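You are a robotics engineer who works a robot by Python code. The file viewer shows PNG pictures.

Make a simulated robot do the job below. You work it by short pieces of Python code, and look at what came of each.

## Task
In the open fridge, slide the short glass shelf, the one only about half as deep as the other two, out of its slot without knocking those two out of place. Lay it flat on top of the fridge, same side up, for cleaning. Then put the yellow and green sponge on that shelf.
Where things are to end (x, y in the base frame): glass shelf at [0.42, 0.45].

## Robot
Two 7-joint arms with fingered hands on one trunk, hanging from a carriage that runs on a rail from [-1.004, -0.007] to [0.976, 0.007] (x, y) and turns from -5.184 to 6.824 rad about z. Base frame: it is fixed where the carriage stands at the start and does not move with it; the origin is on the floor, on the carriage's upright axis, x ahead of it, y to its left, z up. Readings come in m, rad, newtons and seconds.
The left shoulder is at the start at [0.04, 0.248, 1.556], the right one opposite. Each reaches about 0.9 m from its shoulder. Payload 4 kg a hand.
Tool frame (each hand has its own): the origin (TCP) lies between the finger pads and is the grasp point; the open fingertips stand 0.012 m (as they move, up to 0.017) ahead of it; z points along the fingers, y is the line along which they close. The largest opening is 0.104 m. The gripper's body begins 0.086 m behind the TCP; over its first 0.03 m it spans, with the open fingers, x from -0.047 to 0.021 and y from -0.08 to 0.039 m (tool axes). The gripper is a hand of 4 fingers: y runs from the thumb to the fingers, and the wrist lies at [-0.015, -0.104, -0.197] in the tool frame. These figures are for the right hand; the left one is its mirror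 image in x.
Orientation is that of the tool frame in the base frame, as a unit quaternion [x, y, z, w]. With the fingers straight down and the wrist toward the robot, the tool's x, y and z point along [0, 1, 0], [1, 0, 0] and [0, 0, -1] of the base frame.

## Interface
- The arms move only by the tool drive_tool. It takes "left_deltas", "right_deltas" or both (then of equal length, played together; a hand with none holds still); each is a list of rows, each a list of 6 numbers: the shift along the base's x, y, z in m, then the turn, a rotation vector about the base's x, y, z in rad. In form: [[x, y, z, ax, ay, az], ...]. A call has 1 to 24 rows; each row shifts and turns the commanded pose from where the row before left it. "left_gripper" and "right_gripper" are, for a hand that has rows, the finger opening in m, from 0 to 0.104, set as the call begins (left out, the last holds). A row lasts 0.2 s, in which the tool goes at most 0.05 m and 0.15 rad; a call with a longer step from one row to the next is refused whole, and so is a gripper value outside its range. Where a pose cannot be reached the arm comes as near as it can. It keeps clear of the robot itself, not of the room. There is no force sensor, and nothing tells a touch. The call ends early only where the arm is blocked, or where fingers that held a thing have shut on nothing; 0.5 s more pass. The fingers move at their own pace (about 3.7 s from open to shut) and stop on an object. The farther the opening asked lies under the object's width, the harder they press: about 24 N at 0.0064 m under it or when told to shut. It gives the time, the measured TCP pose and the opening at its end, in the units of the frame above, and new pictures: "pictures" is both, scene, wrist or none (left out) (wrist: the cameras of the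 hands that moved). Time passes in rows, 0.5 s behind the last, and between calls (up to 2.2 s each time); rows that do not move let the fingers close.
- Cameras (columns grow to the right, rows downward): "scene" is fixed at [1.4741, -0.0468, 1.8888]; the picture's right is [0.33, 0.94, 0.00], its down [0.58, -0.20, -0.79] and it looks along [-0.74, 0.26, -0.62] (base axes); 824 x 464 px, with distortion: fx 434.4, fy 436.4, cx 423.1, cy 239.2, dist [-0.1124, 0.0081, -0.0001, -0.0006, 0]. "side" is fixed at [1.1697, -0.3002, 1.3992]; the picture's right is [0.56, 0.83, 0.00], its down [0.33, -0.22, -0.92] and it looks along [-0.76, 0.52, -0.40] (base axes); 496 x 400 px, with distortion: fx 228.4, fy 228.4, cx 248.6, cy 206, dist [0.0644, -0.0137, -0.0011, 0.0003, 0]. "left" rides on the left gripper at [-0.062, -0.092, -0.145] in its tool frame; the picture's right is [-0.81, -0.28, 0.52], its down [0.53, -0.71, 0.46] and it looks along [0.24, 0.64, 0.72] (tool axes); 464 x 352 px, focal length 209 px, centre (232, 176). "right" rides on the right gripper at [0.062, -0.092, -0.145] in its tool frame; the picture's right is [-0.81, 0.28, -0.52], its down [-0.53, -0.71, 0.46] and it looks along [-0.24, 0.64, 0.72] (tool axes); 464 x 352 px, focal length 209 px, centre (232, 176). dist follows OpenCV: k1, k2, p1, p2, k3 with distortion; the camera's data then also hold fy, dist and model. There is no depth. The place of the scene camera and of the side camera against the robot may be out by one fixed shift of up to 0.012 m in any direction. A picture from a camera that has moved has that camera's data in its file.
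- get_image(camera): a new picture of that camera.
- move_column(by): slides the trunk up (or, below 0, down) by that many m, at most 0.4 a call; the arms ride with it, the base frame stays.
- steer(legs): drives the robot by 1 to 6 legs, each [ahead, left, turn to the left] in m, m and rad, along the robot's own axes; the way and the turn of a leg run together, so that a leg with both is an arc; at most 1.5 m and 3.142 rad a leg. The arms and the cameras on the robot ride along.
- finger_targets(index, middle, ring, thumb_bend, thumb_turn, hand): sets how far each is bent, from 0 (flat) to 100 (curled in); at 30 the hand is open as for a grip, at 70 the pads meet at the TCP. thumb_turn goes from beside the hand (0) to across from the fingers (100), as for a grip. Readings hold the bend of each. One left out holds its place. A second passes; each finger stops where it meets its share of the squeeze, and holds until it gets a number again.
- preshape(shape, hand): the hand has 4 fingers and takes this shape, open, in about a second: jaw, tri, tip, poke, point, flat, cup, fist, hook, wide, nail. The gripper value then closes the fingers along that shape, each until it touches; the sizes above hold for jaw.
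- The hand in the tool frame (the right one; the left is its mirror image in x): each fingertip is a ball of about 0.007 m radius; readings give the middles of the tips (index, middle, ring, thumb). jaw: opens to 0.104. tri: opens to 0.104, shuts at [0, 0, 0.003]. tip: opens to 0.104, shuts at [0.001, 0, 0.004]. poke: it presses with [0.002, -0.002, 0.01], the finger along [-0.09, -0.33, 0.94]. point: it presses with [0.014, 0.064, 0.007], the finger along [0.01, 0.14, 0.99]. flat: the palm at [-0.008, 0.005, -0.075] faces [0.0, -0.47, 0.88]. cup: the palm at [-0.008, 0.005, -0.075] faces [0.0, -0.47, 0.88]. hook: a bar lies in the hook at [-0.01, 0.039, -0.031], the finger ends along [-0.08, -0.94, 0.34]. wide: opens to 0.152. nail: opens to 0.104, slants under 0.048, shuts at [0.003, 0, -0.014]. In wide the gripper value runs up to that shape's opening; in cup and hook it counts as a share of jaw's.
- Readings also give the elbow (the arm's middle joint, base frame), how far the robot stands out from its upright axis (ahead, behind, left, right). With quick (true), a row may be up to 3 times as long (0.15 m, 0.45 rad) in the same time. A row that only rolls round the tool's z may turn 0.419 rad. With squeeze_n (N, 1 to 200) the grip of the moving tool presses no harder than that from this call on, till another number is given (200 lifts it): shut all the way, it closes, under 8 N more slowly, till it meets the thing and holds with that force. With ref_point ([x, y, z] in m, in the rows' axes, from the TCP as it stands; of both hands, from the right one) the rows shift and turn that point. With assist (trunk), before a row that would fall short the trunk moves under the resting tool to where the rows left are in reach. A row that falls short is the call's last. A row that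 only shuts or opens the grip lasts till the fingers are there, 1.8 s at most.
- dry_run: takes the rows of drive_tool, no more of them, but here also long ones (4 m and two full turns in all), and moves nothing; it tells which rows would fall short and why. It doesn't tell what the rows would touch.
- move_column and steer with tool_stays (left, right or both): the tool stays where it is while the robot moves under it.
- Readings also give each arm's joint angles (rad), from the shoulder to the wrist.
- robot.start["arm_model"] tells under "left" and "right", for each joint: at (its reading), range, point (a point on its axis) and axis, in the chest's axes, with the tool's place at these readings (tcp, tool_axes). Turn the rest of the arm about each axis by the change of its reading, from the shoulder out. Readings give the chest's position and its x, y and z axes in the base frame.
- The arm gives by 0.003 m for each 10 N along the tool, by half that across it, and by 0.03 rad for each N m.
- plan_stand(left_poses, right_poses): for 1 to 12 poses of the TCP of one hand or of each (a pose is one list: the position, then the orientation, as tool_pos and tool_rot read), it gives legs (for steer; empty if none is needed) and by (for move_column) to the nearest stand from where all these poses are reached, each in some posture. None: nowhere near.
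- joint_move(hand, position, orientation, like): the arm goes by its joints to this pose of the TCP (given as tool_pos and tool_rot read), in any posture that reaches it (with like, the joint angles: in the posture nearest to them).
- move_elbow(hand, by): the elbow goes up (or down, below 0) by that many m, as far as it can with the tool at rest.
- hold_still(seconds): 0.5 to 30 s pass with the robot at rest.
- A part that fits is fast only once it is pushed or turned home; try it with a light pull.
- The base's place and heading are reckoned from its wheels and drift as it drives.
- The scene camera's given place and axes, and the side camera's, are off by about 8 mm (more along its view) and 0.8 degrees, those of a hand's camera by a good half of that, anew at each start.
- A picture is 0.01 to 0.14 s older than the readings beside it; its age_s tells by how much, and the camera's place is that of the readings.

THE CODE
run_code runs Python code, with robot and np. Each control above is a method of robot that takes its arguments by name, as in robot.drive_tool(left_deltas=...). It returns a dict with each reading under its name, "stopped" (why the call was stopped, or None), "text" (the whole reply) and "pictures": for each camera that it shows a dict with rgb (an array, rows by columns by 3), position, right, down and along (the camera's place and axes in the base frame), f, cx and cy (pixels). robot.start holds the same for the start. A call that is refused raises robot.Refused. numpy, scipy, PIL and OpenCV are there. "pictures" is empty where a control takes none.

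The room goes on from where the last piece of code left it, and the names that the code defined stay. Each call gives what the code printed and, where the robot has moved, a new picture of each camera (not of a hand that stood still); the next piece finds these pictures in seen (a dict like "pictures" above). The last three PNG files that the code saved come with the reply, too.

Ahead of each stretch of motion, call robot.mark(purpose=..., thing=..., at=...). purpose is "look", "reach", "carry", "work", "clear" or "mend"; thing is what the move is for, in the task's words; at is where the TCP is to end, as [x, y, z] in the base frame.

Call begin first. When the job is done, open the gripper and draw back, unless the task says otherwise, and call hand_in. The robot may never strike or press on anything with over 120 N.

Request:
begin()

```text
The code runs in /workdir/runs/start0.
time: 0.0
left_tool_pos: [0.6409, 0.2501, 1.1818]
left_tool_rot: [0.707, 0.707, -0.001, 0.0]
left_gripper_width: 0.1036
left_shape: jaw
left_bend: [30.0, 30.0, 30.0, 30.0, 97.0]
left_fingertips: [[-0.0056, 0.058, 0.0034], [0.0109, 0.0586, 0.0043], [0.0282, 0.0597, 0.0001], [0.0, -0.059, 0.0015]]
left_joint angles: [0.798, 0.738, -0.951, 1.546, 0.616, -1.08, 0.728]
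left_elbow: [0.2346, 0.4459, 1.3894]
right_tool_pos: [0.3886, 0.0174, 0.9806]
right_tool_rot: [0.708, 0.707, 0.0, 0.0]
right_gripper_width: 0.1036
right_shape: jaw
right_bend: [30.0, 30.0, 30.0, 30.0, 97.0]
right_fingertips: [[0.0058, 0.058, 0.0034], [-0.0106, 0.0589, 0.0042], [-0.0276, 0.0583, 0.0004], [-0.0004, -0.0594, 0.0021]]
right_joint angles: [-0.091, 0.04, -0.761, 1.606, 2.613, 1.068, -2.234]
right_elbow: [0.0316, -0.2402, 1.2274]
trunk travel left (down, up): [-0.678, 0.085]
robot x, y, heading: [0.0032, -0.0007, 0.004]
stands out: [0.717, 0.094, 0.531, 0.32]
chest position: [0.0004, 0.0005, 1.5559]
chest axes: [[1.0, 0.0, 0.0], [0.0, 1.0, 0.0], [0.0, 0.0, 1.0]]
at 0 s; pictures: scene, right, left, side
```

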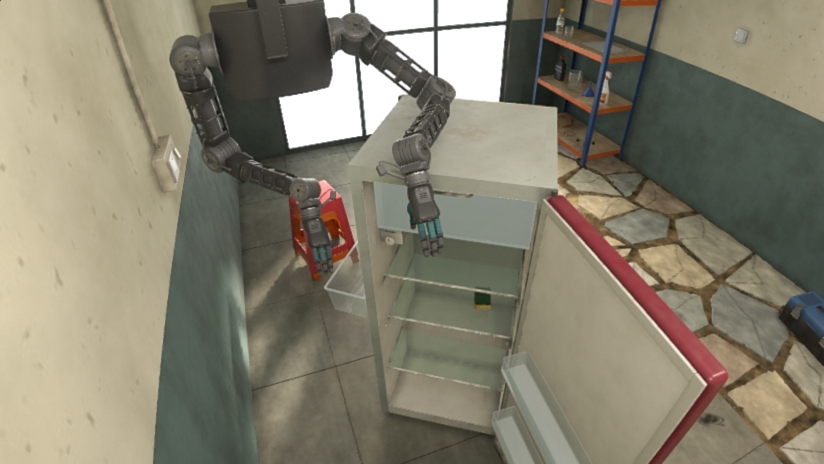

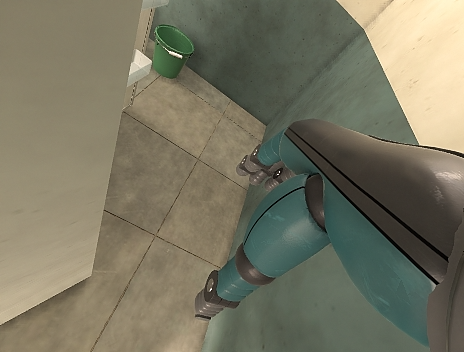

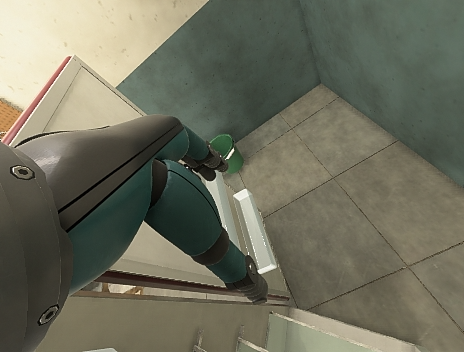

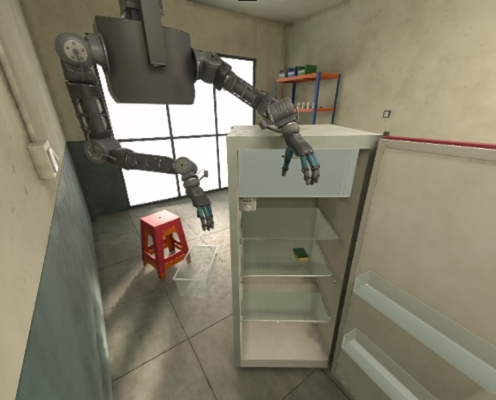

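```python
import cv2, json
from PIL import Image
st=robot.start
print(st.keys())
for k,v in st['pictures'].items():
    print(k,{a:(b if a!='rgb' else b.shape) for a,b in v.items()})
print(st['arm_model'])
def crop(img,box,s,name):
    x0,y0,x1,y1=box
    im=Image.fromarray(np.asarray(img).astype('uint8')).crop(box).resize((int((x1-x0)*s),int((y1-y0)*s)),Image.BICUBIC); im.save(name)
crop(st['pictures']['scene']['rgb'],(330,170,570,450),4,'a.png')
crop(st['pictures']['side']['rgb'],(210,170,370,380),5,'b.png')
```

```text
dict_keys(['stopped', 'text', 'time', 'left_tool_pos', 'left_tool_rot', 'left_gripper_width', 'left_shape', 'left_bend', 'left_fingertips', 'left_joint angles', 'left_elbow', 'right_tool_pos', 'right_tool_rot', 'right_gripper_width', 'right_shape', 'right_bend', 'right_fingertips', 'right_joint angles', 'right_elbow', 'trunk travel left (down, up)', 'robot x, y, heading', 'stands out', 'chest position', 'chest axes', 'pictures', 'arm_model'])
scene {'position': array([ 1.4741, -0.0468,  1.8888]), 'right': array([0.3326, 0.9431, 0.    ]), 'down': array([ 0.5804, -0.2047, -0.7882]), 'along': array([-0.7433,  0.2622, -0.6154]), 'f': 434.4, 'cx': 423.1, 'cy': 239.2, 'fy': 436.4, 'dist': array([-1.124e-01,  8.100e-03, -1.000e-04, -6.000e-04,  0.000e+00]), 'model': 'radial', 'age_s': 0.027, 'rgb': (464, 824, 3)}
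right {'position': array([0.2957, 0.0795, 1.1251]), 'right': array([ 0.2759, -0.8105,  0.5166]), 'down': array([-0.7133, -0.5329, -0.4552]), 'along': array([ 0.6443, -0.2429, -0.7252]), 'f': 208.7, 'cx': 232.0, 'cy': 176.0, 'age_s': 0.047, 'rgb': (352, 464, 3)}
left {'position': array([0.55  , 0.186 , 1.3293]), 'right': array([-0.2747, -0.8099, -0.5182]), 'down': array([-0.7132,  0.5331, -0.4551]), 'along': array([ 0.6448,  0.2446, -0.7241]), 'f': 208.7, 'cx': 232.0, 'cy': 176.0, 'age_s': 0.028, 'rgb': (352, 464, 3)}
side {'position': array([ 1.1697, -0.3002,  1.3992]), 'right': array([0.5638, 0.8259, 0.    ]), 'down': array([ 0.3284, -0.2242, -0.9176]), 'along': array([-0.7578,  0.5173, -0.3976]), 'f': 228.4, 'cx': 248.6, 'cy': 206.0, 'fy': 228.4, 'dist': array([ 0.0644, -0.0137, -0.0011,  0.0003,  0.    ]), 'model': 'radial', 'age_s': 0.026, 'rgb': (400, 496, 3)}
{'left': {'at': [0.79779, 0.73862, -0.95208, 1.54723, 0.61593, -1.08001, 0.72728], 'range': [[-1.15192, 2.96706], [-0.40143, 2.56563], [-2.56563, 2.56563], [0.03491, 2.51327], [-2.86234, 2.86234], [-2.00713, 2.00713], [-3.00197, 3.00197]], 'point': [[0.04, 0.1765, 0.0], [0.04, 0.2483, 0.0], [0.0915, 0.3138, -0.0502], [0.2363, 0.4482, -0.1665], [0.3431, 0.4034, -0.1802], [0.5367, 0.2633, -0.1754], [0.5698, 0.2633, -0.2193]], 'axis': [[0.0, -1.0, 0.0], [0.6983, 0.0, 0.7158], [-0.5293, -0.6733, 0.5163], [-0.2892, -0.4289, -0.8558], [-0.8099, 0.5862, -0.02], [-0.5309, -0.7472, -0.3999], [-0.6017, 0.0, 0.7987]], 'slides': [False, False, False, False, False, False, False], 'tcp': [0.6411, 0.2483, -0.3726], 'tool_axes': [[-0.0001, 1.0, -0.0002], [1.0, 0.0001, -0.0001], [-0.0001, -0.0002, -1.0]]}, 'right': {'at': [-0.09093, 0.04049, -0.76166, 1.60483, 2.61346, 1.06867, -2.23437], 'range': [[-1.15192, 2.96706], [-0.40143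, 2.56563], [-2.56563, 2.56563], [0.03491, 2.51327], [-2.86234, 2.86234], [-2.00713, 2.00713], [-3.00197, 3.00197]], 'point': [[0.04, -0.1765, 0.0], [0.04, -0.2483, 0.0], [0.0312, -0.2522, -0.0968], [0.0326, -0.2402, -0.3257], [0.1117, -0.163, -0.3631], [0.284, 0.0021, -0.3773], [0.3171, 0.0021, -0.4213]], 'axis': [[0.0, -1.0, 0.0], [-0.9959, 0.0, 0.0908], [-0.0908, -0.0404, -0.9951], [0.69, -0.723, -0.0336], [0.7208, 0.6906, -0.0595], [-0.6293, 0.616, -0.4738], [0.6016, 0.0002, -0.7988]], 'slides': [False, False, False, False, False, False, False], 'tcp': [0.3884, 0.0171, -0.5746], 'tool_axes': [[-0.0001, 1.0, 0.0002], [1.0, 0.0001, -0.0003], [-0.0003, 0.0002, -1.0]]}}
at 0 s; pictures: a.png, b.png
```

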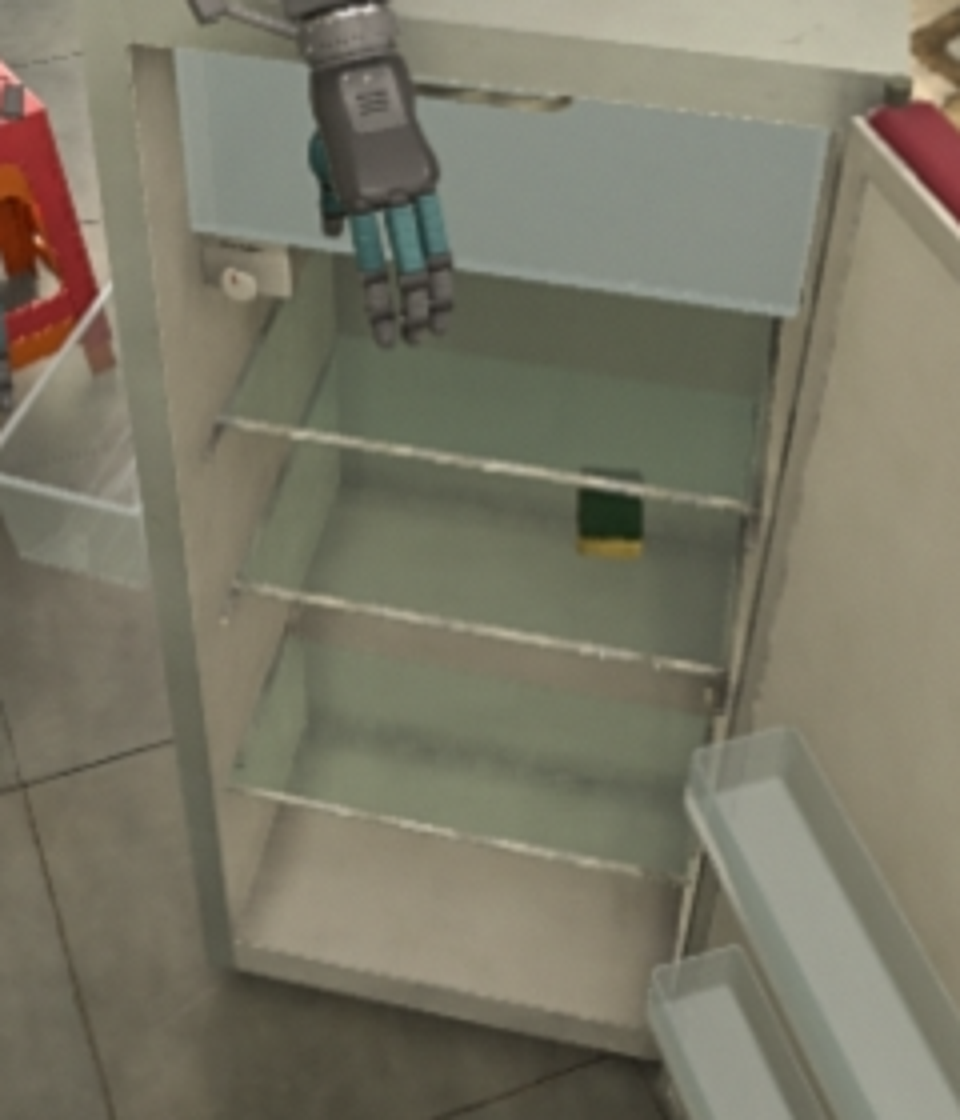

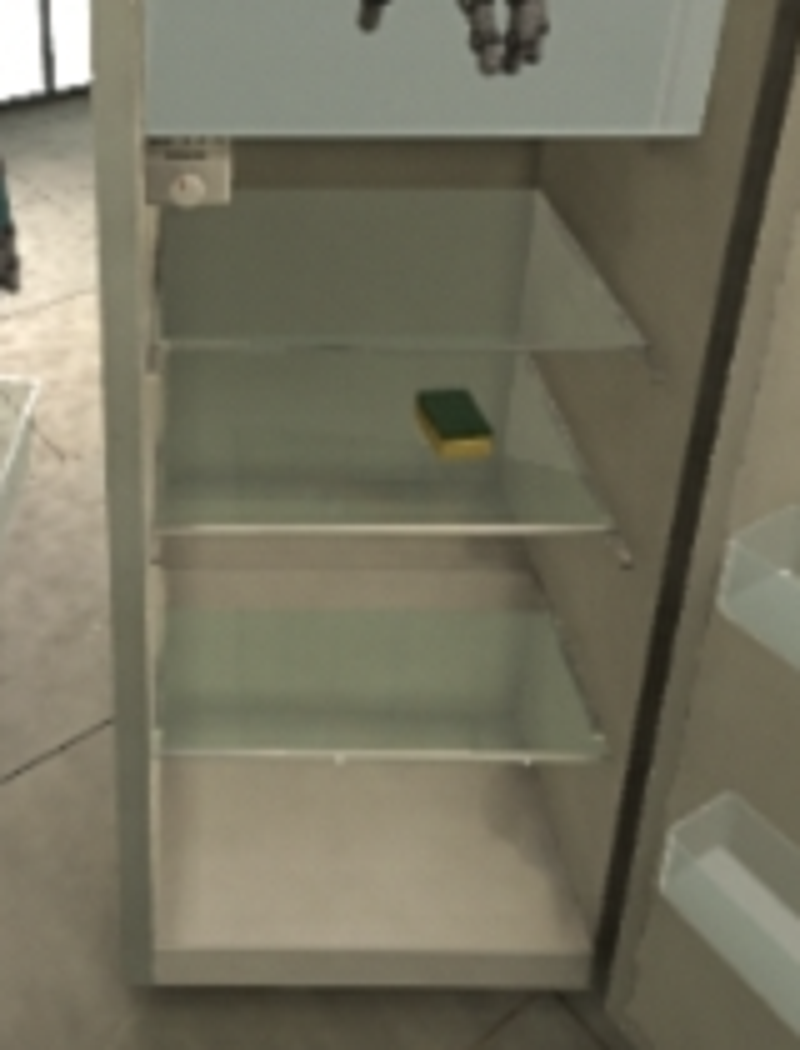

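```python
from scipy.spatial.transform import Rotation as R
def avg(cam,n=6):
    ims=[]
    for i in range(n):
        r=robot.get_image(camera=cam); p=r['pictures'][cam]; ims.append(p['rgb'].astype(float))
    p=dict(p); p['rgb']=np.mean(ims,0); return p
def ray(c,u,v):
    K=np.array([[c['f'],0,c['cx']],[0,c.get('fy',c['f']),c['cy']],[0,0,1.]])
    d=c.get('dist',np.zeros(5))
    x,y=cv2.undistortPointsIter(np.array([[[u,v]]],float),K,np.array(d,float),None,None,(3,50,1e-9))[0,0]
    r=x*np.array(c['right'])+y*np.array(c['down'])+np.array(c['along'])
    return np.array(c['position']),r/np.linalg.norm(r)
def proj(c,P):
    P=np.atleast_2d(np.array(P,float))-c['position']
    Q=np.stack([P@c['right'],P@c['down'],P@c['along']],1)
    K=np.array([[c['f'],0,c['cx']],[0,c.get('fy',c['f']),c['cy']],[0,0,1.]])
    return cv2.projectPoints(Q,np.zeros(3),np.zeros(3),K,np.array(c.get('dist',np.zeros(5)),float))[0][:,0]
def tri(*obs):
    A=np.zeros((3,3));b=np.zeros(3);rs=[]
    for c,u,v in obs:
        o,d=ray(c,u,v);M=np.eye(3)-np.outer(d,d);A+=M;b+=M@o;rs.append((o,M))
    p=np.linalg.solve(A,b)
    return p.round(4),[round(float(np.linalg.norm(M@(p-o))),4) for o,M in rs]
def onz(c,u,v,z):
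    o,d=ray(c,u,v);return (o+d*(z-o[2])/d[2]).round(4)
SC=avg('scene');SD=avg('side')
print(robot.get_image(camera='side')['text'])
def gcrop(c,box,s,name,step=10,gain=None,pts=None):
    x0,y0,x1,y1=box
    img=np.asarray(c['rgb']).astype(np.float32)[y0:y1,x0:x1]
    if gain:
        lo,hi=np.percentile(img,1),np.percentile(img,99.5); img=(img-lo)/(hi-lo)*255
    im=cv2.resize(img,None,fx=s,fy=s,interpolation=cv2.INTER_CUBIC).clip(0,255).astype('uint8').copy()
    for x in range((x0//step+1)*step,x1,step):
        X=int((x-x0+.5)*s); cv2.line(im,(X,0),(X,8),(255,255,0),1); cv2.putText(im,str(x),(X-12,20),0,0.35,(255,255,0),1)
    for y in range((y0//step+1)*step,y1,step):
        Y=int((y-y0+.5)*s); cv2.line(im,(0,Y),(8,Y),(255,255,0),1); cv2.putText(im,str(y),(10,Y+4),0,0.35,(255,255,0),1)
    if pts is not None:
        for u,v in pts: cv2.circle(im,(int((u-x0+.5)*s),int((v-y0+.5)*s)),2,(255,0,0),-1)
    Image.fromarray(im).save(name)
gcrop(SC,(370,300,520,440),7,'a.png',gain=1)
gcrop(SD,(230,260,345,375),9,'b.png',gain=1)
gcrop(SC,(330,80,580,220),4,'c.png',step=20)
a=lambda x,y:(SC,330+x/4-.5,170+y/4-.5)
b=lambda x,y:(SD,210+x/5-.5,170+y/5-.5)
for n,p,q in [('topL',(220,421),(160,345)),('topR',(752,508),(648,347)),('midL',(238,587),(158,529)),('midR',(720,672),(613,526)),('lowL',(232,788),(157,753)),('lowR',(684,881),(603,757)),('lowBL',(290,632),(166,610)),('floorL',(235,945),(156,948)),('botL',(228,967),(150,987)),('sponge',(579,555),(442,459)),('sponge',(641,559),(492,456)),('frzR',(797,317),(699,134)),('knob',(237,284),(187,190))]:
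    print(n,tri(a(*p),b(*q)))
```

```text
taken
topL (array([0.3456, 0.2105, 0.8159]), [0.0122, 0.0122])
topR (array([0.6064, 0.6089, 0.8134]), [0.015, 0.015])
midL (array([0.3281, 0.2178, 0.5751]), [0.0105, 0.0105])
midR (array([0.6028, 0.6103, 0.5919]), [0.0138, 0.0138])
lowL (array([0.3805, 0.1811, 0.3253]), [0.0102, 0.0102])
lowR (array([0.6554, 0.5778, 0.3352]), [0.0139, 0.0139])
lowBL (array([0.1993, 0.3057, 0.3217]), [0.0165, 0.0165])
floorL (array([0.4058, 0.1611, 0.062 ]), [0.0104, 0.0104])
botL (array([0.4091, 0.1491, 0.0177]), [0.0143, 0.0143])
sponge (array([0.4147, 0.5521, 0.5834]), [0.0145, 0.0145])
sponge (array([0.4368, 0.6117, 0.5773]), [0.015, 0.015])
frzR (array([0.6208, 0.6057, 1.0391]), [0.013, 0.013])
knob (array([0.365 , 0.2299, 0.9832]), [0.0115, 0.0115])
at 0 s; pictures: a.png, b.png, c.png
```

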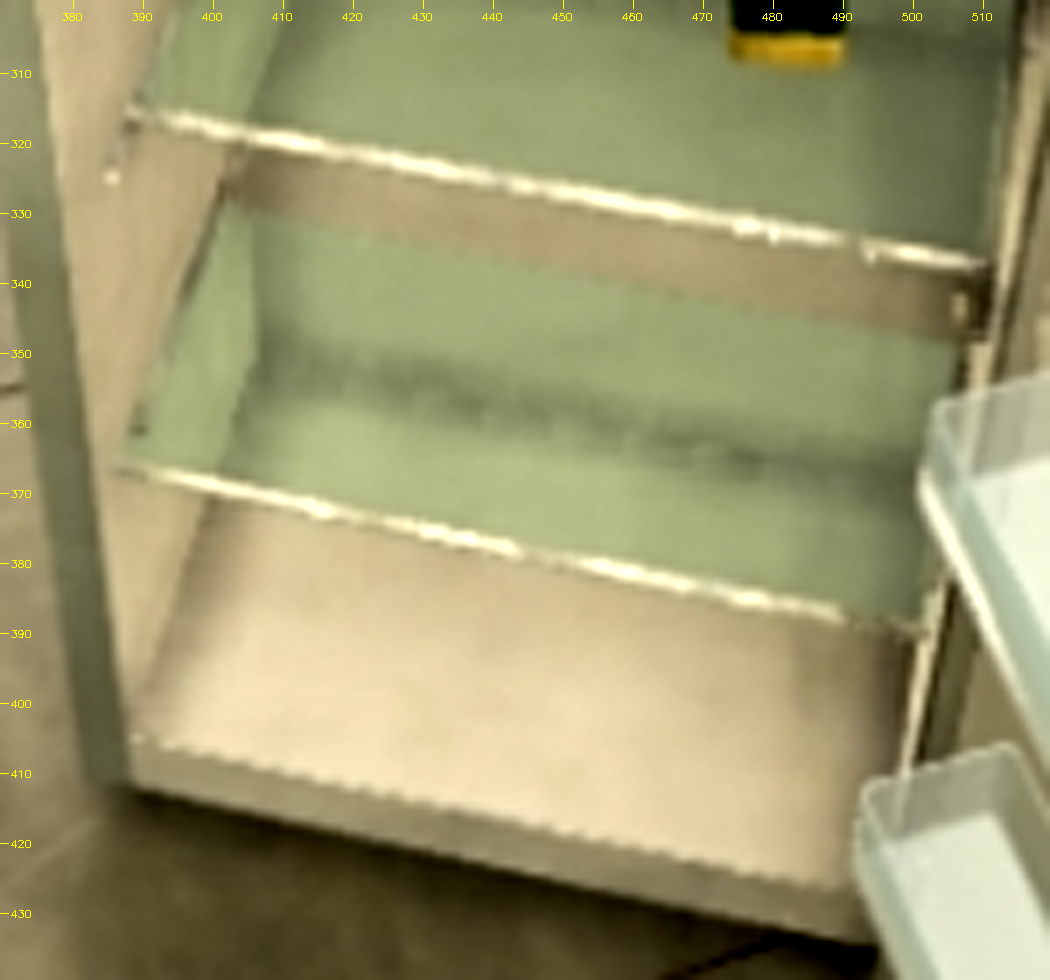

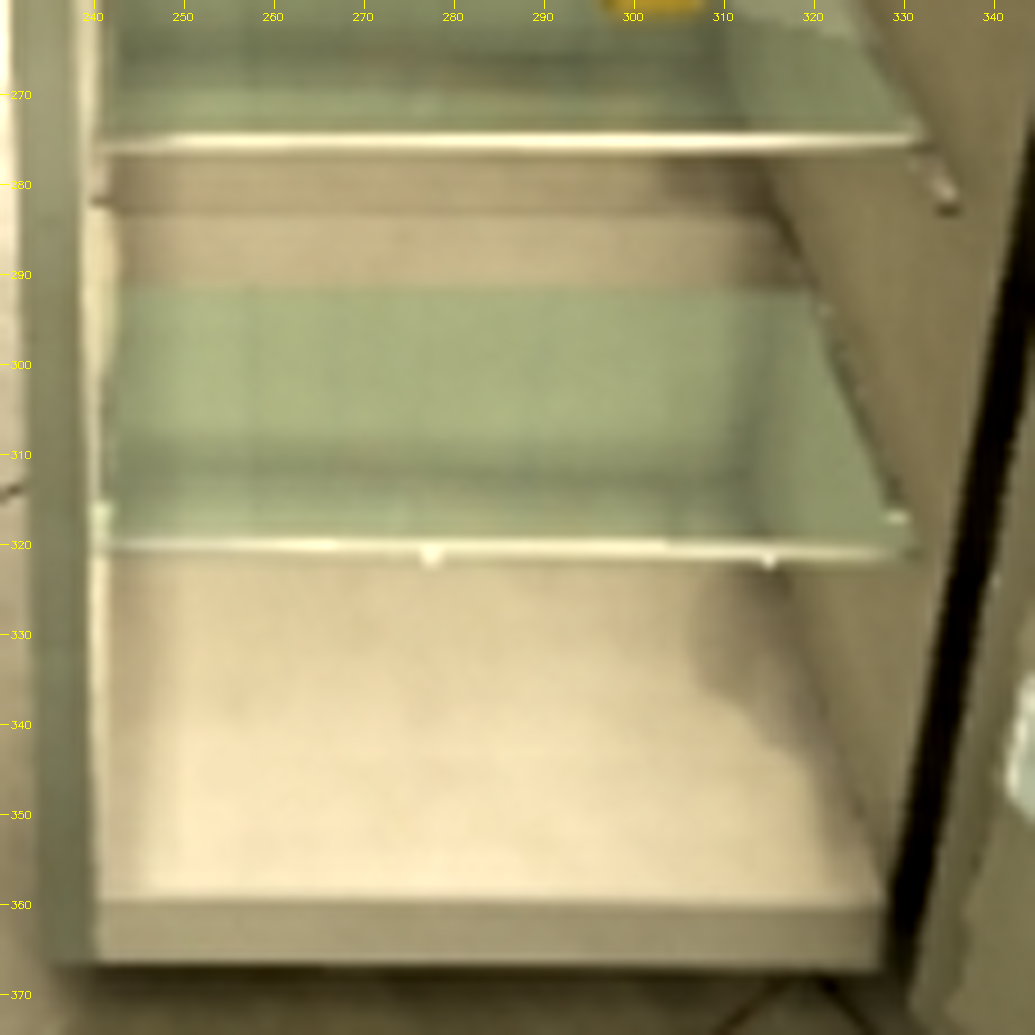

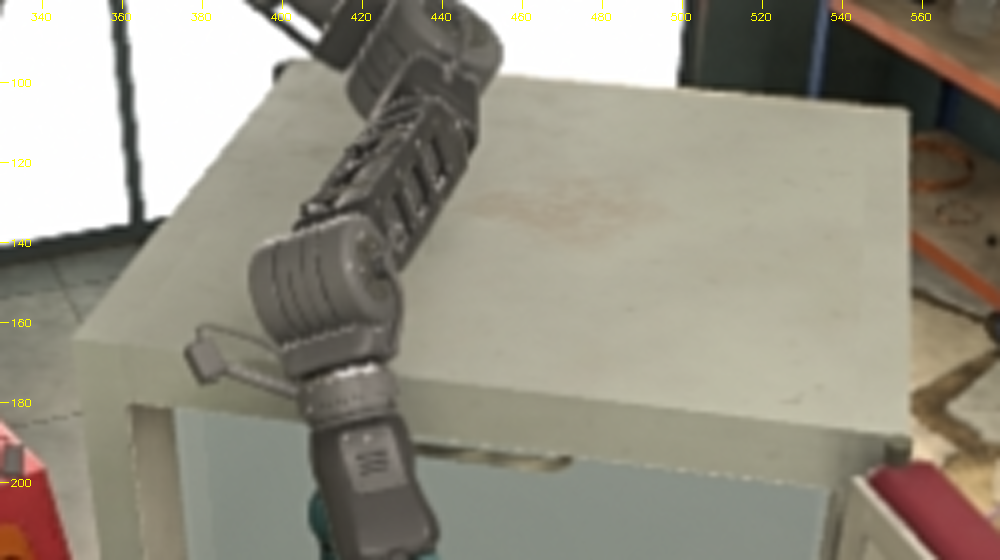

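```python
L0=avg('left');R0=avg('right')
def pose(r,h): return np.array(r[h+'_tool_pos']),R.from_quat(r[h+'_tool_rot'])
def tips(r,h):
    p,q=pose(r,h);return p+q.apply(r[h+'_fingertips'])
T=np.vstack([tips(st,'left'),tips(st,'right'),L0['position'],R0['position']])
gcrop(SC,(295,150,455,285),7,'a.png',pts=proj(SC,T))
gcrop(SD,(185,115,395,240),6,'b.png',pts=proj(SD,T))
gcrop(L0,(0,0,464,352),2.5,'c.png',step=20)
print(proj(SC,T),proj(SD,T))
```

```text
[[429.82867827 259.39136943]
 [436.05451444 258.39044186]
 [442.65484602 255.90341203]
 [416.92096295 231.6974613 ]
 [334.3467294  274.06012091]
 [329.20880424 275.61168494]
 [323.56243898 275.80025439]
 [326.10626119 251.33146312]
 [388.26190744 182.20667225]
 [337.56031231 205.23256945]] [[306.89270738 182.57472373]
 [310.62090662 181.9987172 ]
 [314.75427543 179.90811801]
 [283.11650622 173.56838437]
 [212.15458097 226.01666983]
 [208.35453388 227.4558723 ]
 [204.06641849 227.73935224]
 [198.49280887 215.18480384]
 [264.64420593 129.61775486]
 [206.17545015 177.42001144]]
at 0 s; pictures: a.png, b.png, c.png
```

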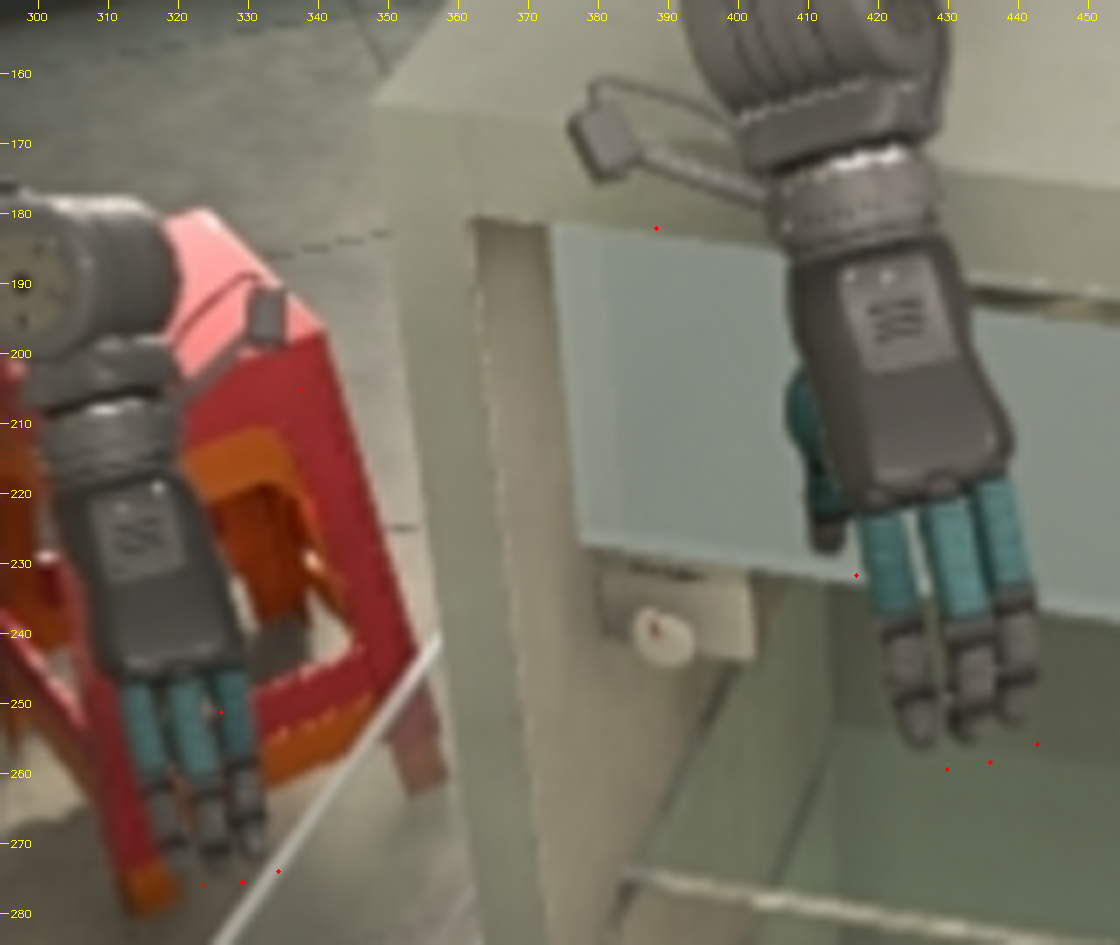

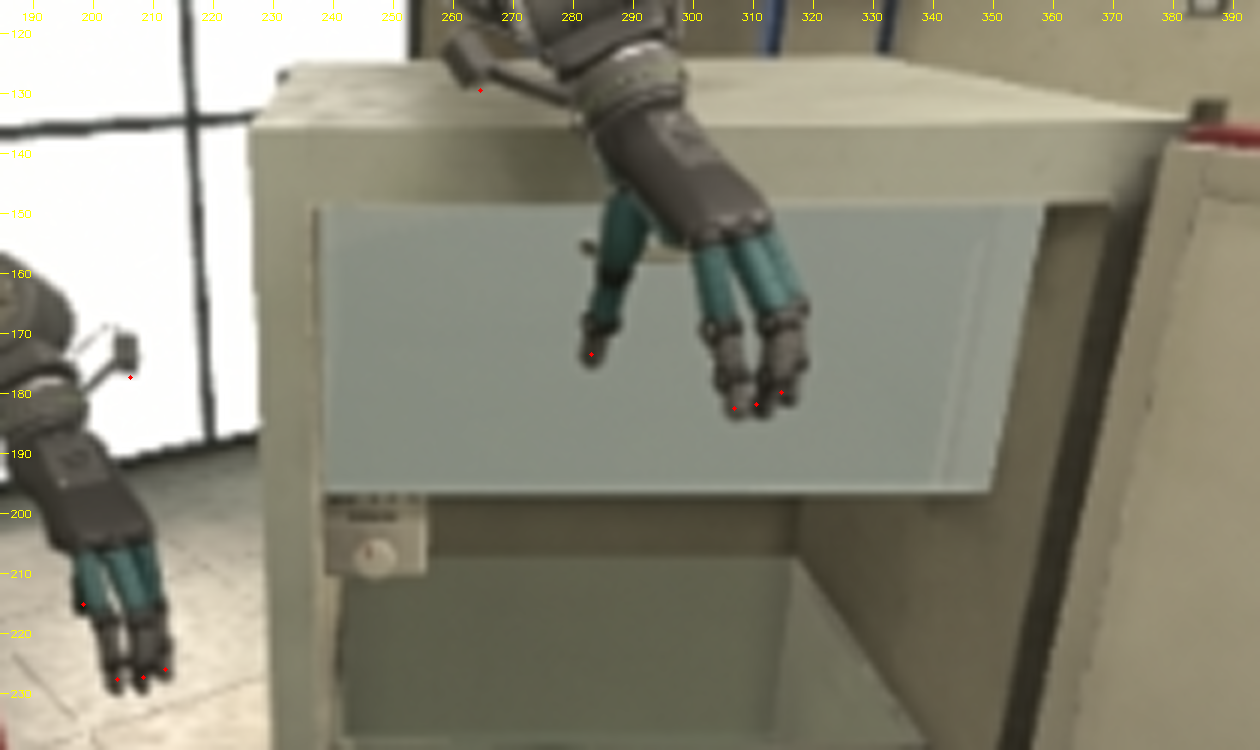

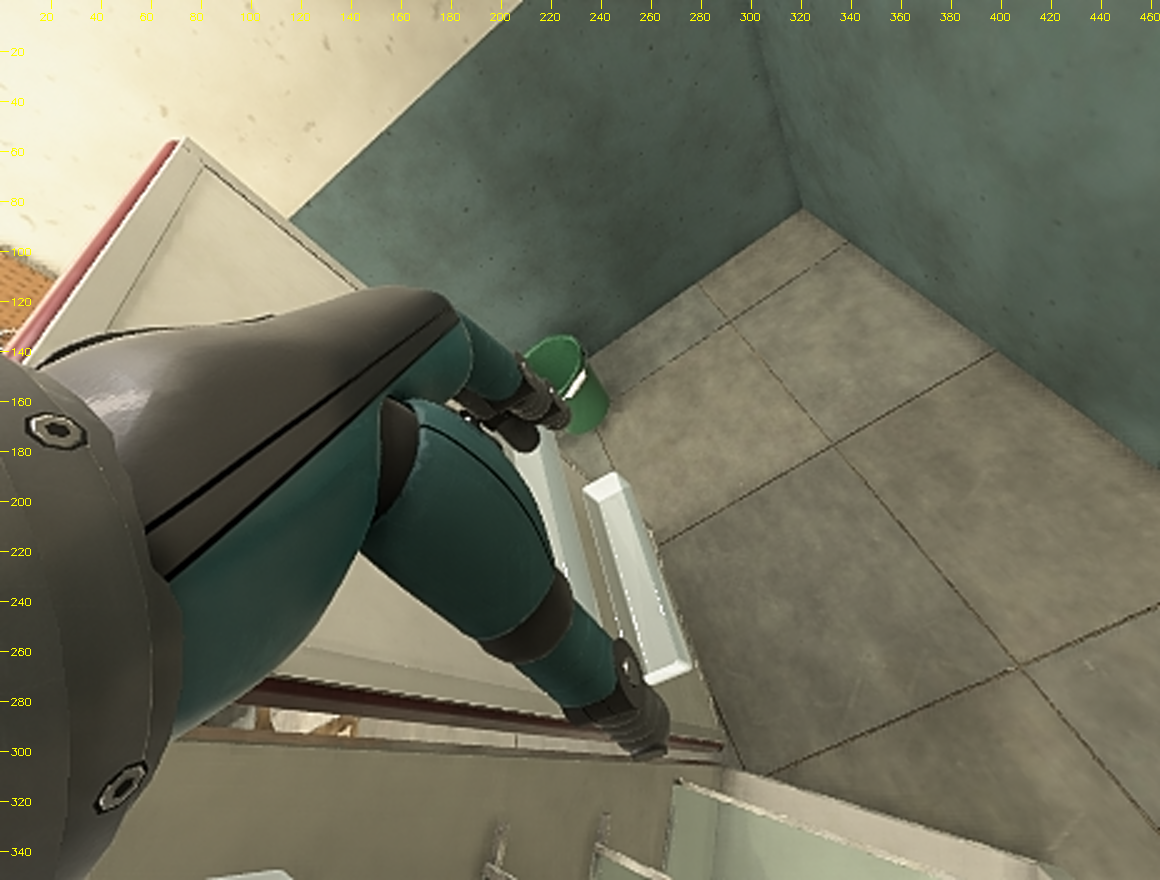

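```python
from scipy.optimize import least_squares
def corr(c,x):
    c=dict(c);q=R.from_rotvec(x[3:6]);c['position']=np.array(c['position'])+x[:3]
    for k in('right','down','along'):c[k]=q.apply(np.array(c[k]))
    return c
P0=dict(x=.55,y=.35,yaw=.96,W=.29,H=1.25,D=.52,w=.24,hi=1.2,zf=.06,zb=.02,s=.238,z1=.33,v1=.03,d1=.22,z2=.58,v2=.09,z3=.81,v3=.09,vb=.48)
keys=list(P0)
def F2B(m,p):
    return R.from_euler('z',m['yaw']).apply(np.array(p,float))+[m['x'],m['y'],0]
def B2F(m,p):
    return R.from_euler('z',-m['yaw']).apply(np.array(p,float)-[m['x'],m['y'],0])
OBS=[('(-W,0,H)',{0:(348,164),1:(226.2,135.8)}),('(W,0,H)',{0:(557,188.5),1:(382.5,134.3)}),('(W,D,H)',{0:(557,106.5),1:(333,124.3)}),('(-W,D,H)',{0:(401,94),1:(233.3,124.8)}),
('(-w,0,hi)',{0:(362,180.5),1:(236.7,149)}),('(w,0,hi)',{1:(369.3,148.3)}),
('(-w,0,zf)',{0:(388,405),1:(240.3,359.5)}),('(w,0,zf)',{1:(328,360.5),2:(289,306)}),('(-w,0,zb)',{0:(388.5,412),1:(240.3,366.6)}),
('(-s,v1,z1)',{0:(386.5,366),1:(240.5,319.8)}),('(s,v1,z1)',{0:(501.5,389.7),1:(331.5,320.8),2:(270.5,312)}),
('(-s,v1+d1,z1)',{0:(402,328.8),1:(242.3,291.6)}),('(s,v1+d1,z1)',{0:(507,348.7),1:(320,292)}),
('(-s,v2,z2)',{0:(387.6,316),1:(240.5,275.6)}),('(s,v2,z2)',{0:(511,337.3),1:(332.7,274.8),2:(238.5,337.5)}),
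('(-s,v3,z3)',{0:(384,274.3),1:(241,238.5)}),('(s,v3,z3)',{0:(518,296.6),1:(339.3,238.8),2:(194.5,346)}),('(s,vb,z3)',{1:(317.5,207.2)})]
FREE=[('knob',{0:(389.3,240.8),1:(246.8,207.4)},[.365,.23,.98]),('frz',{0:(528.8,248.7),1:(349.5,196.4)},[.62,.6,1.04]),('door',{0:(708,383),2:(74.5,54.5)},[1.2,.45,1.24])]
TIP=[(0,{0:(425.7,253.7),1:(306.8,182.4)}),(1,{0:(432.2,253),1:(311,182)}),(2,{0:(439,250.5),1:(315.3,180)}),(3,{0:(412.8,226),1:(283,173.7)}),(4,{0:(330.3,269.8),1:(211.7,226.2)}),(5,{0:(325,271.3),1:(208,228)}),(6,{0:(319.5,271.5),1:(203.6,228.2)})]
CAMS=[SC,SD,L0]
def res(x):
    m=dict(zip(keys,x));n=len(keys)
    cs=[corr(c,x[n+6*i:n+6*i+6]) for i,c in enumerate(CAMS)];r=[]
    for e,o in OBS:
        P=F2B(m,eval(e,{},m))
        for i,uv in o.items(): r+=list((proj(cs[i],P)[0]-uv)/.6)
    for j,(nm,o,_) in enumerate(FREE):
        P=x[n+18+3*j:n+21+3*j]
        for i,uv in o.items(): r+=list((proj(cs[i],P)[0]-uv)/.6)
    for j,o in TIP:
        for i,uv in o.items(): r+=list((proj(cs[i],T[j])[0]-uv)/.8)
    for i in range(3):
        k=.55 if i==2 else 1
        r+=list(x[n+6*i:n+6*i+3]/(.008*k))+list(x[n+6*i+3:n+6*i+6]/(.01*k))
    return np.array(r)
x0=np.r_[list(P0.values()),np.zeros(18),np.ravel([f[2] for f in FREE])]
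s=least_squares(res,x0,loss='soft_l1');M=dict(zip(keys,s.x));sd=np.sqrt(np.diag(np.linalg.inv(s.jac.T@s.jac)))
for k,v,e in zip(keys,s.x,sd):print(k,round(v,4),round(e,4))
n=len(keys);print(s.x[n:n+18].reshape(3,6).round(4),np.abs(s.fun).max(),s.fun.std())
XC={'scene':s.x[n:n+6],'side':s.x[n+6:n+12]}
sc,sdc,lc=[corr(c,s.x[n+6*i:n+6*i+6]) for i,c in enumerate(CAMS)]
np.set_printoptions(precision=4,suppress=True,linewidth=150)
print(B2F(M,s.x[n+18:].reshape(-1,3)))
print('target',B2F(M,[.42,.45,0]),'rail end',B2F(M,[.976,.007,0]))
gcrop(SC,(465,278,500,316),24,'a.png',step=5,gain=1)
gcrop(SD,(285,240,315,268),30,'b.png',step=5,gain=1)
gcrop(SD,(325,250,496,400),6,'c.png',gain=1)
```

```text
x 0.5561 0.0034
y 0.3619 0.0028
yaw 0.9745 0.0054
W 0.2837 0.0021
H 1.2998 0.0021
D 0.5497 0.0093
w 0.2469 0.002
hi 1.2512 0.0023
zf 0.0682 0.0106
zb 0.0071 0.0115
s 0.2417 0.0017
z1 0.3391 0.0082
v1 0.0246 0.0031
d1 0.207 0.0032
z2 0.5803 0.0066
v2 0.0955 0.0031
z3 0.8036 0.0045
v3 0.0954 0.0031
vb 0.4782 0.0106
[[-0.003   0.0044 -0.0054 -0.0131 -0.0079 -0.0165]
 [-0.0008  0.0028 -0.0031  0.0018  0.0024  0.0019]
 [ 0.0012  0.0003  0.0019 -0.0056 -0.0065  0.0031]] 3.0256409833253883 0.6606488151157666
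[[-0.208   0.0824  0.9758]
 [ 0.2442  0.0755  1.0323]
 [ 0.5302 -0.5243  1.2949]]
target [-0.0035  0.1621  0.    ] rail end [-0.0579 -0.5467  0.    ]
at 0 s; pictures: a.png, b.png, c.png
```

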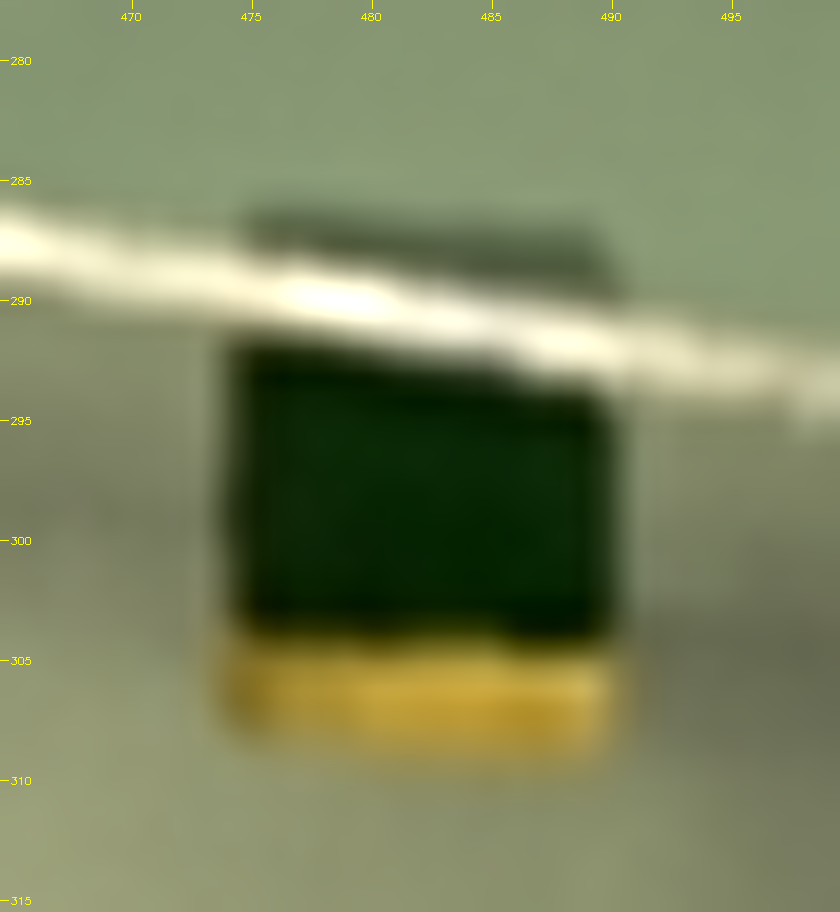

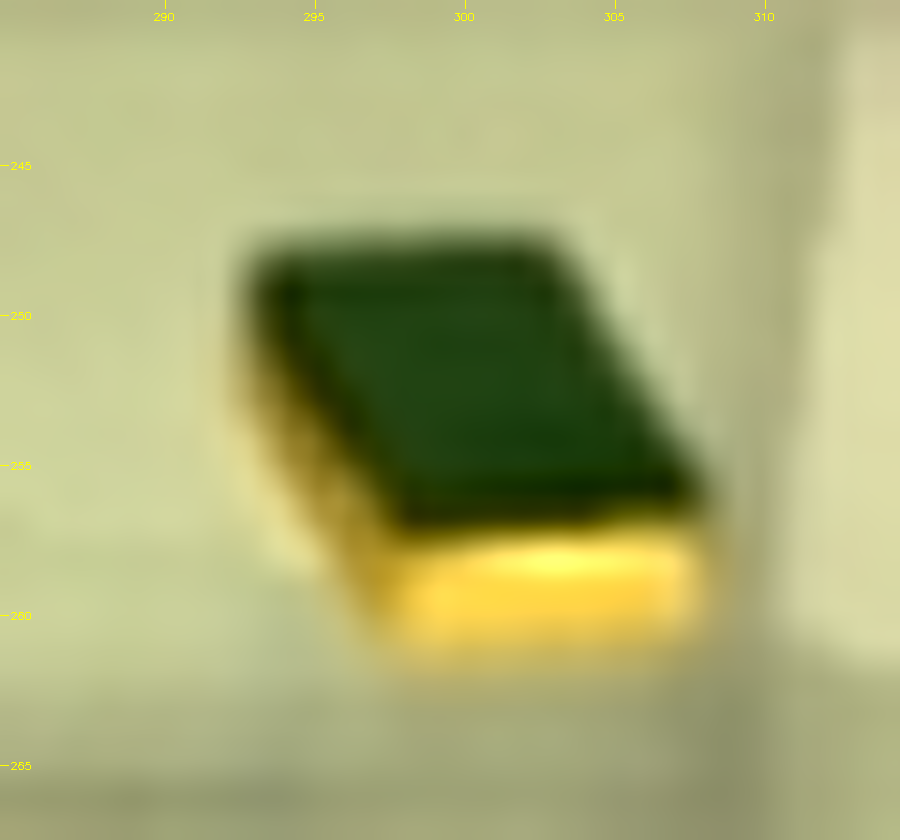

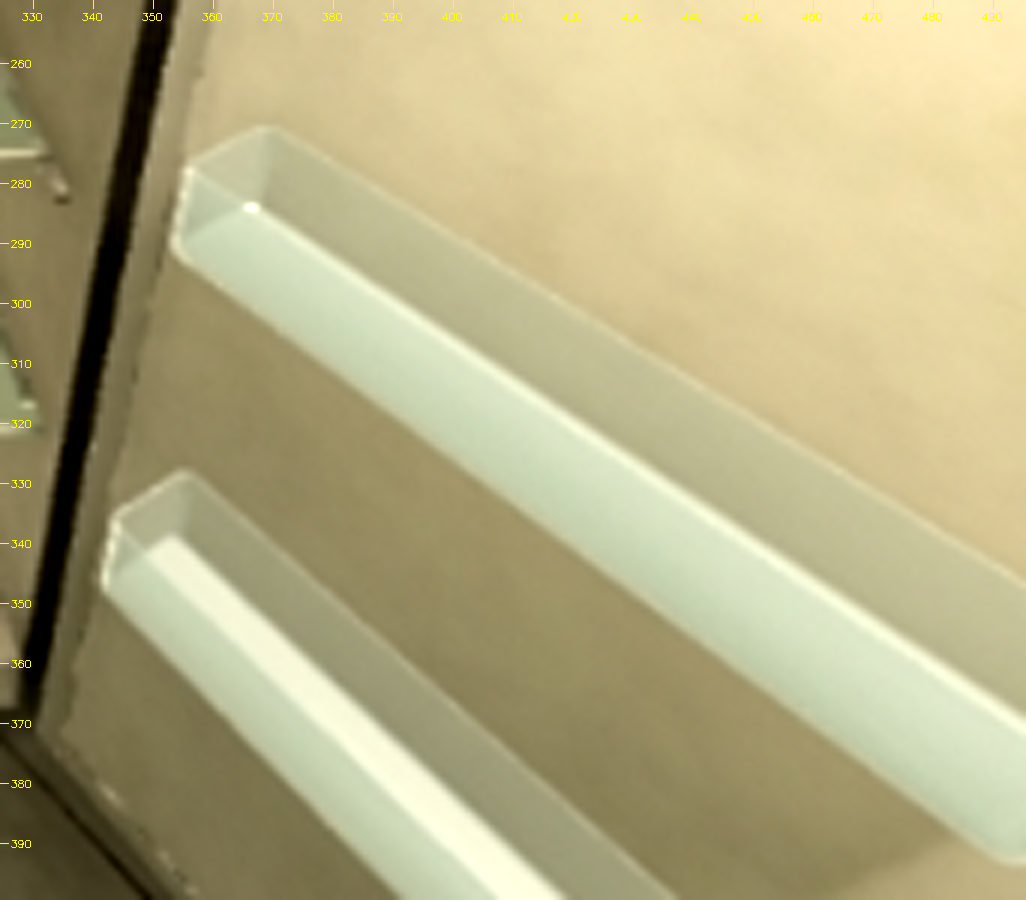

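```python
def t2(p,q): 
    P,e=tri((sc,*p),(sdc,*q));return B2F(M,P),e
for nm,p,q in [('sp FL',(473.5,303.6),(297.3,257.2)),('sp FR',(490.5,304),(308.3,256.5)),('sp BL',(474.5,286.2),(292.4,247.6)),('sp BR',(490,287),(303.2,247.3)),('sp botFR',(490.3,309.4),(308,261.3)),
 ('bin1 in top',(503,357.5),(355.5,277.5)),('bin1 in bot',(501,368),(353,290)),('bin2 in top',(493,412),(343.5,336)),('bin2 door top',(514,406),(356,328)),('ledge mid R',(507,344),(335,282))]:
    print(nm,t2(p,q))
for uv in [(258,273),(277,266),(233,195),(246,188)]:
    print('binL',B2F(M,onz(lc,*uv,.40)))
print('wall',onz(lc,320,83,0),onz(lc,460,186,0),onz(lc,240,140,0),onz(sc,243,260,0),onz(sc,256,440,0))
print('bucket',onz(lc,232,168,0))
gcrop(L0,(180,290,310,352),9,'a.png',gain=1)
gcrop(SC,(160,0,460,210),4,'b.png',step=20)
gcrop(SD,(40,0,340,235),4,'c.png',step=20)
print([x for x in dir(robot) if not x.startswith('_')])
```

```text
sp FL (array([0.079 , 0.2128, 0.6074]), [0.0015, 0.0015])
sp FR (array([0.1458, 0.2311, 0.6004]), [0.0005, 0.0005])
sp BL (array([0.0682, 0.3098, 0.6077]), [0.0013, 0.0013])
sp BR (array([0.1333, 0.3155, 0.6088]), [0.0013, 0.0013])
sp botFR (array([0.148 , 0.2347, 0.5647]), [0.0001, 0.0001])
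bin1 in top (array([ 0.2162, -0.1535,  0.7813]), [0.0007, 0.0007])
bin1 in bot (array([ 0.2173, -0.1497,  0.718 ]), [0.0028, 0.0028])
bin2 in top (array([ 0.2174, -0.1544,  0.461 ]), [0.0003, 0.0003])
bin2 door top (array([ 0.2882, -0.1159,  0.4635]), [0.0002, 0.0002])
ledge mid R (array([0.2336, 0.053 , 0.5826]), [0.0069, 0.0069])
binL [ 0.2984 -0.1115  0.4   ]
binL [ 0.2159 -0.157   0.4   ]
binL [ 0.5382 -0.485   0.4   ]
binL [ 0.4611 -0.5294  0.4   ]
wall [ 2.1008 -0.4243  0.    ] [ 0.8782 -0.4464  0.    ] [2.0838 0.4283 0.    ] [-0.9681 -0.4456 -0.    ] [ 0.3485 -0.4547  0.    ]
bucket [1.8304 0.6069 0.    ]
['Refused', 'start']
at 0 s; pictures: a.png, b.png, c.png
```

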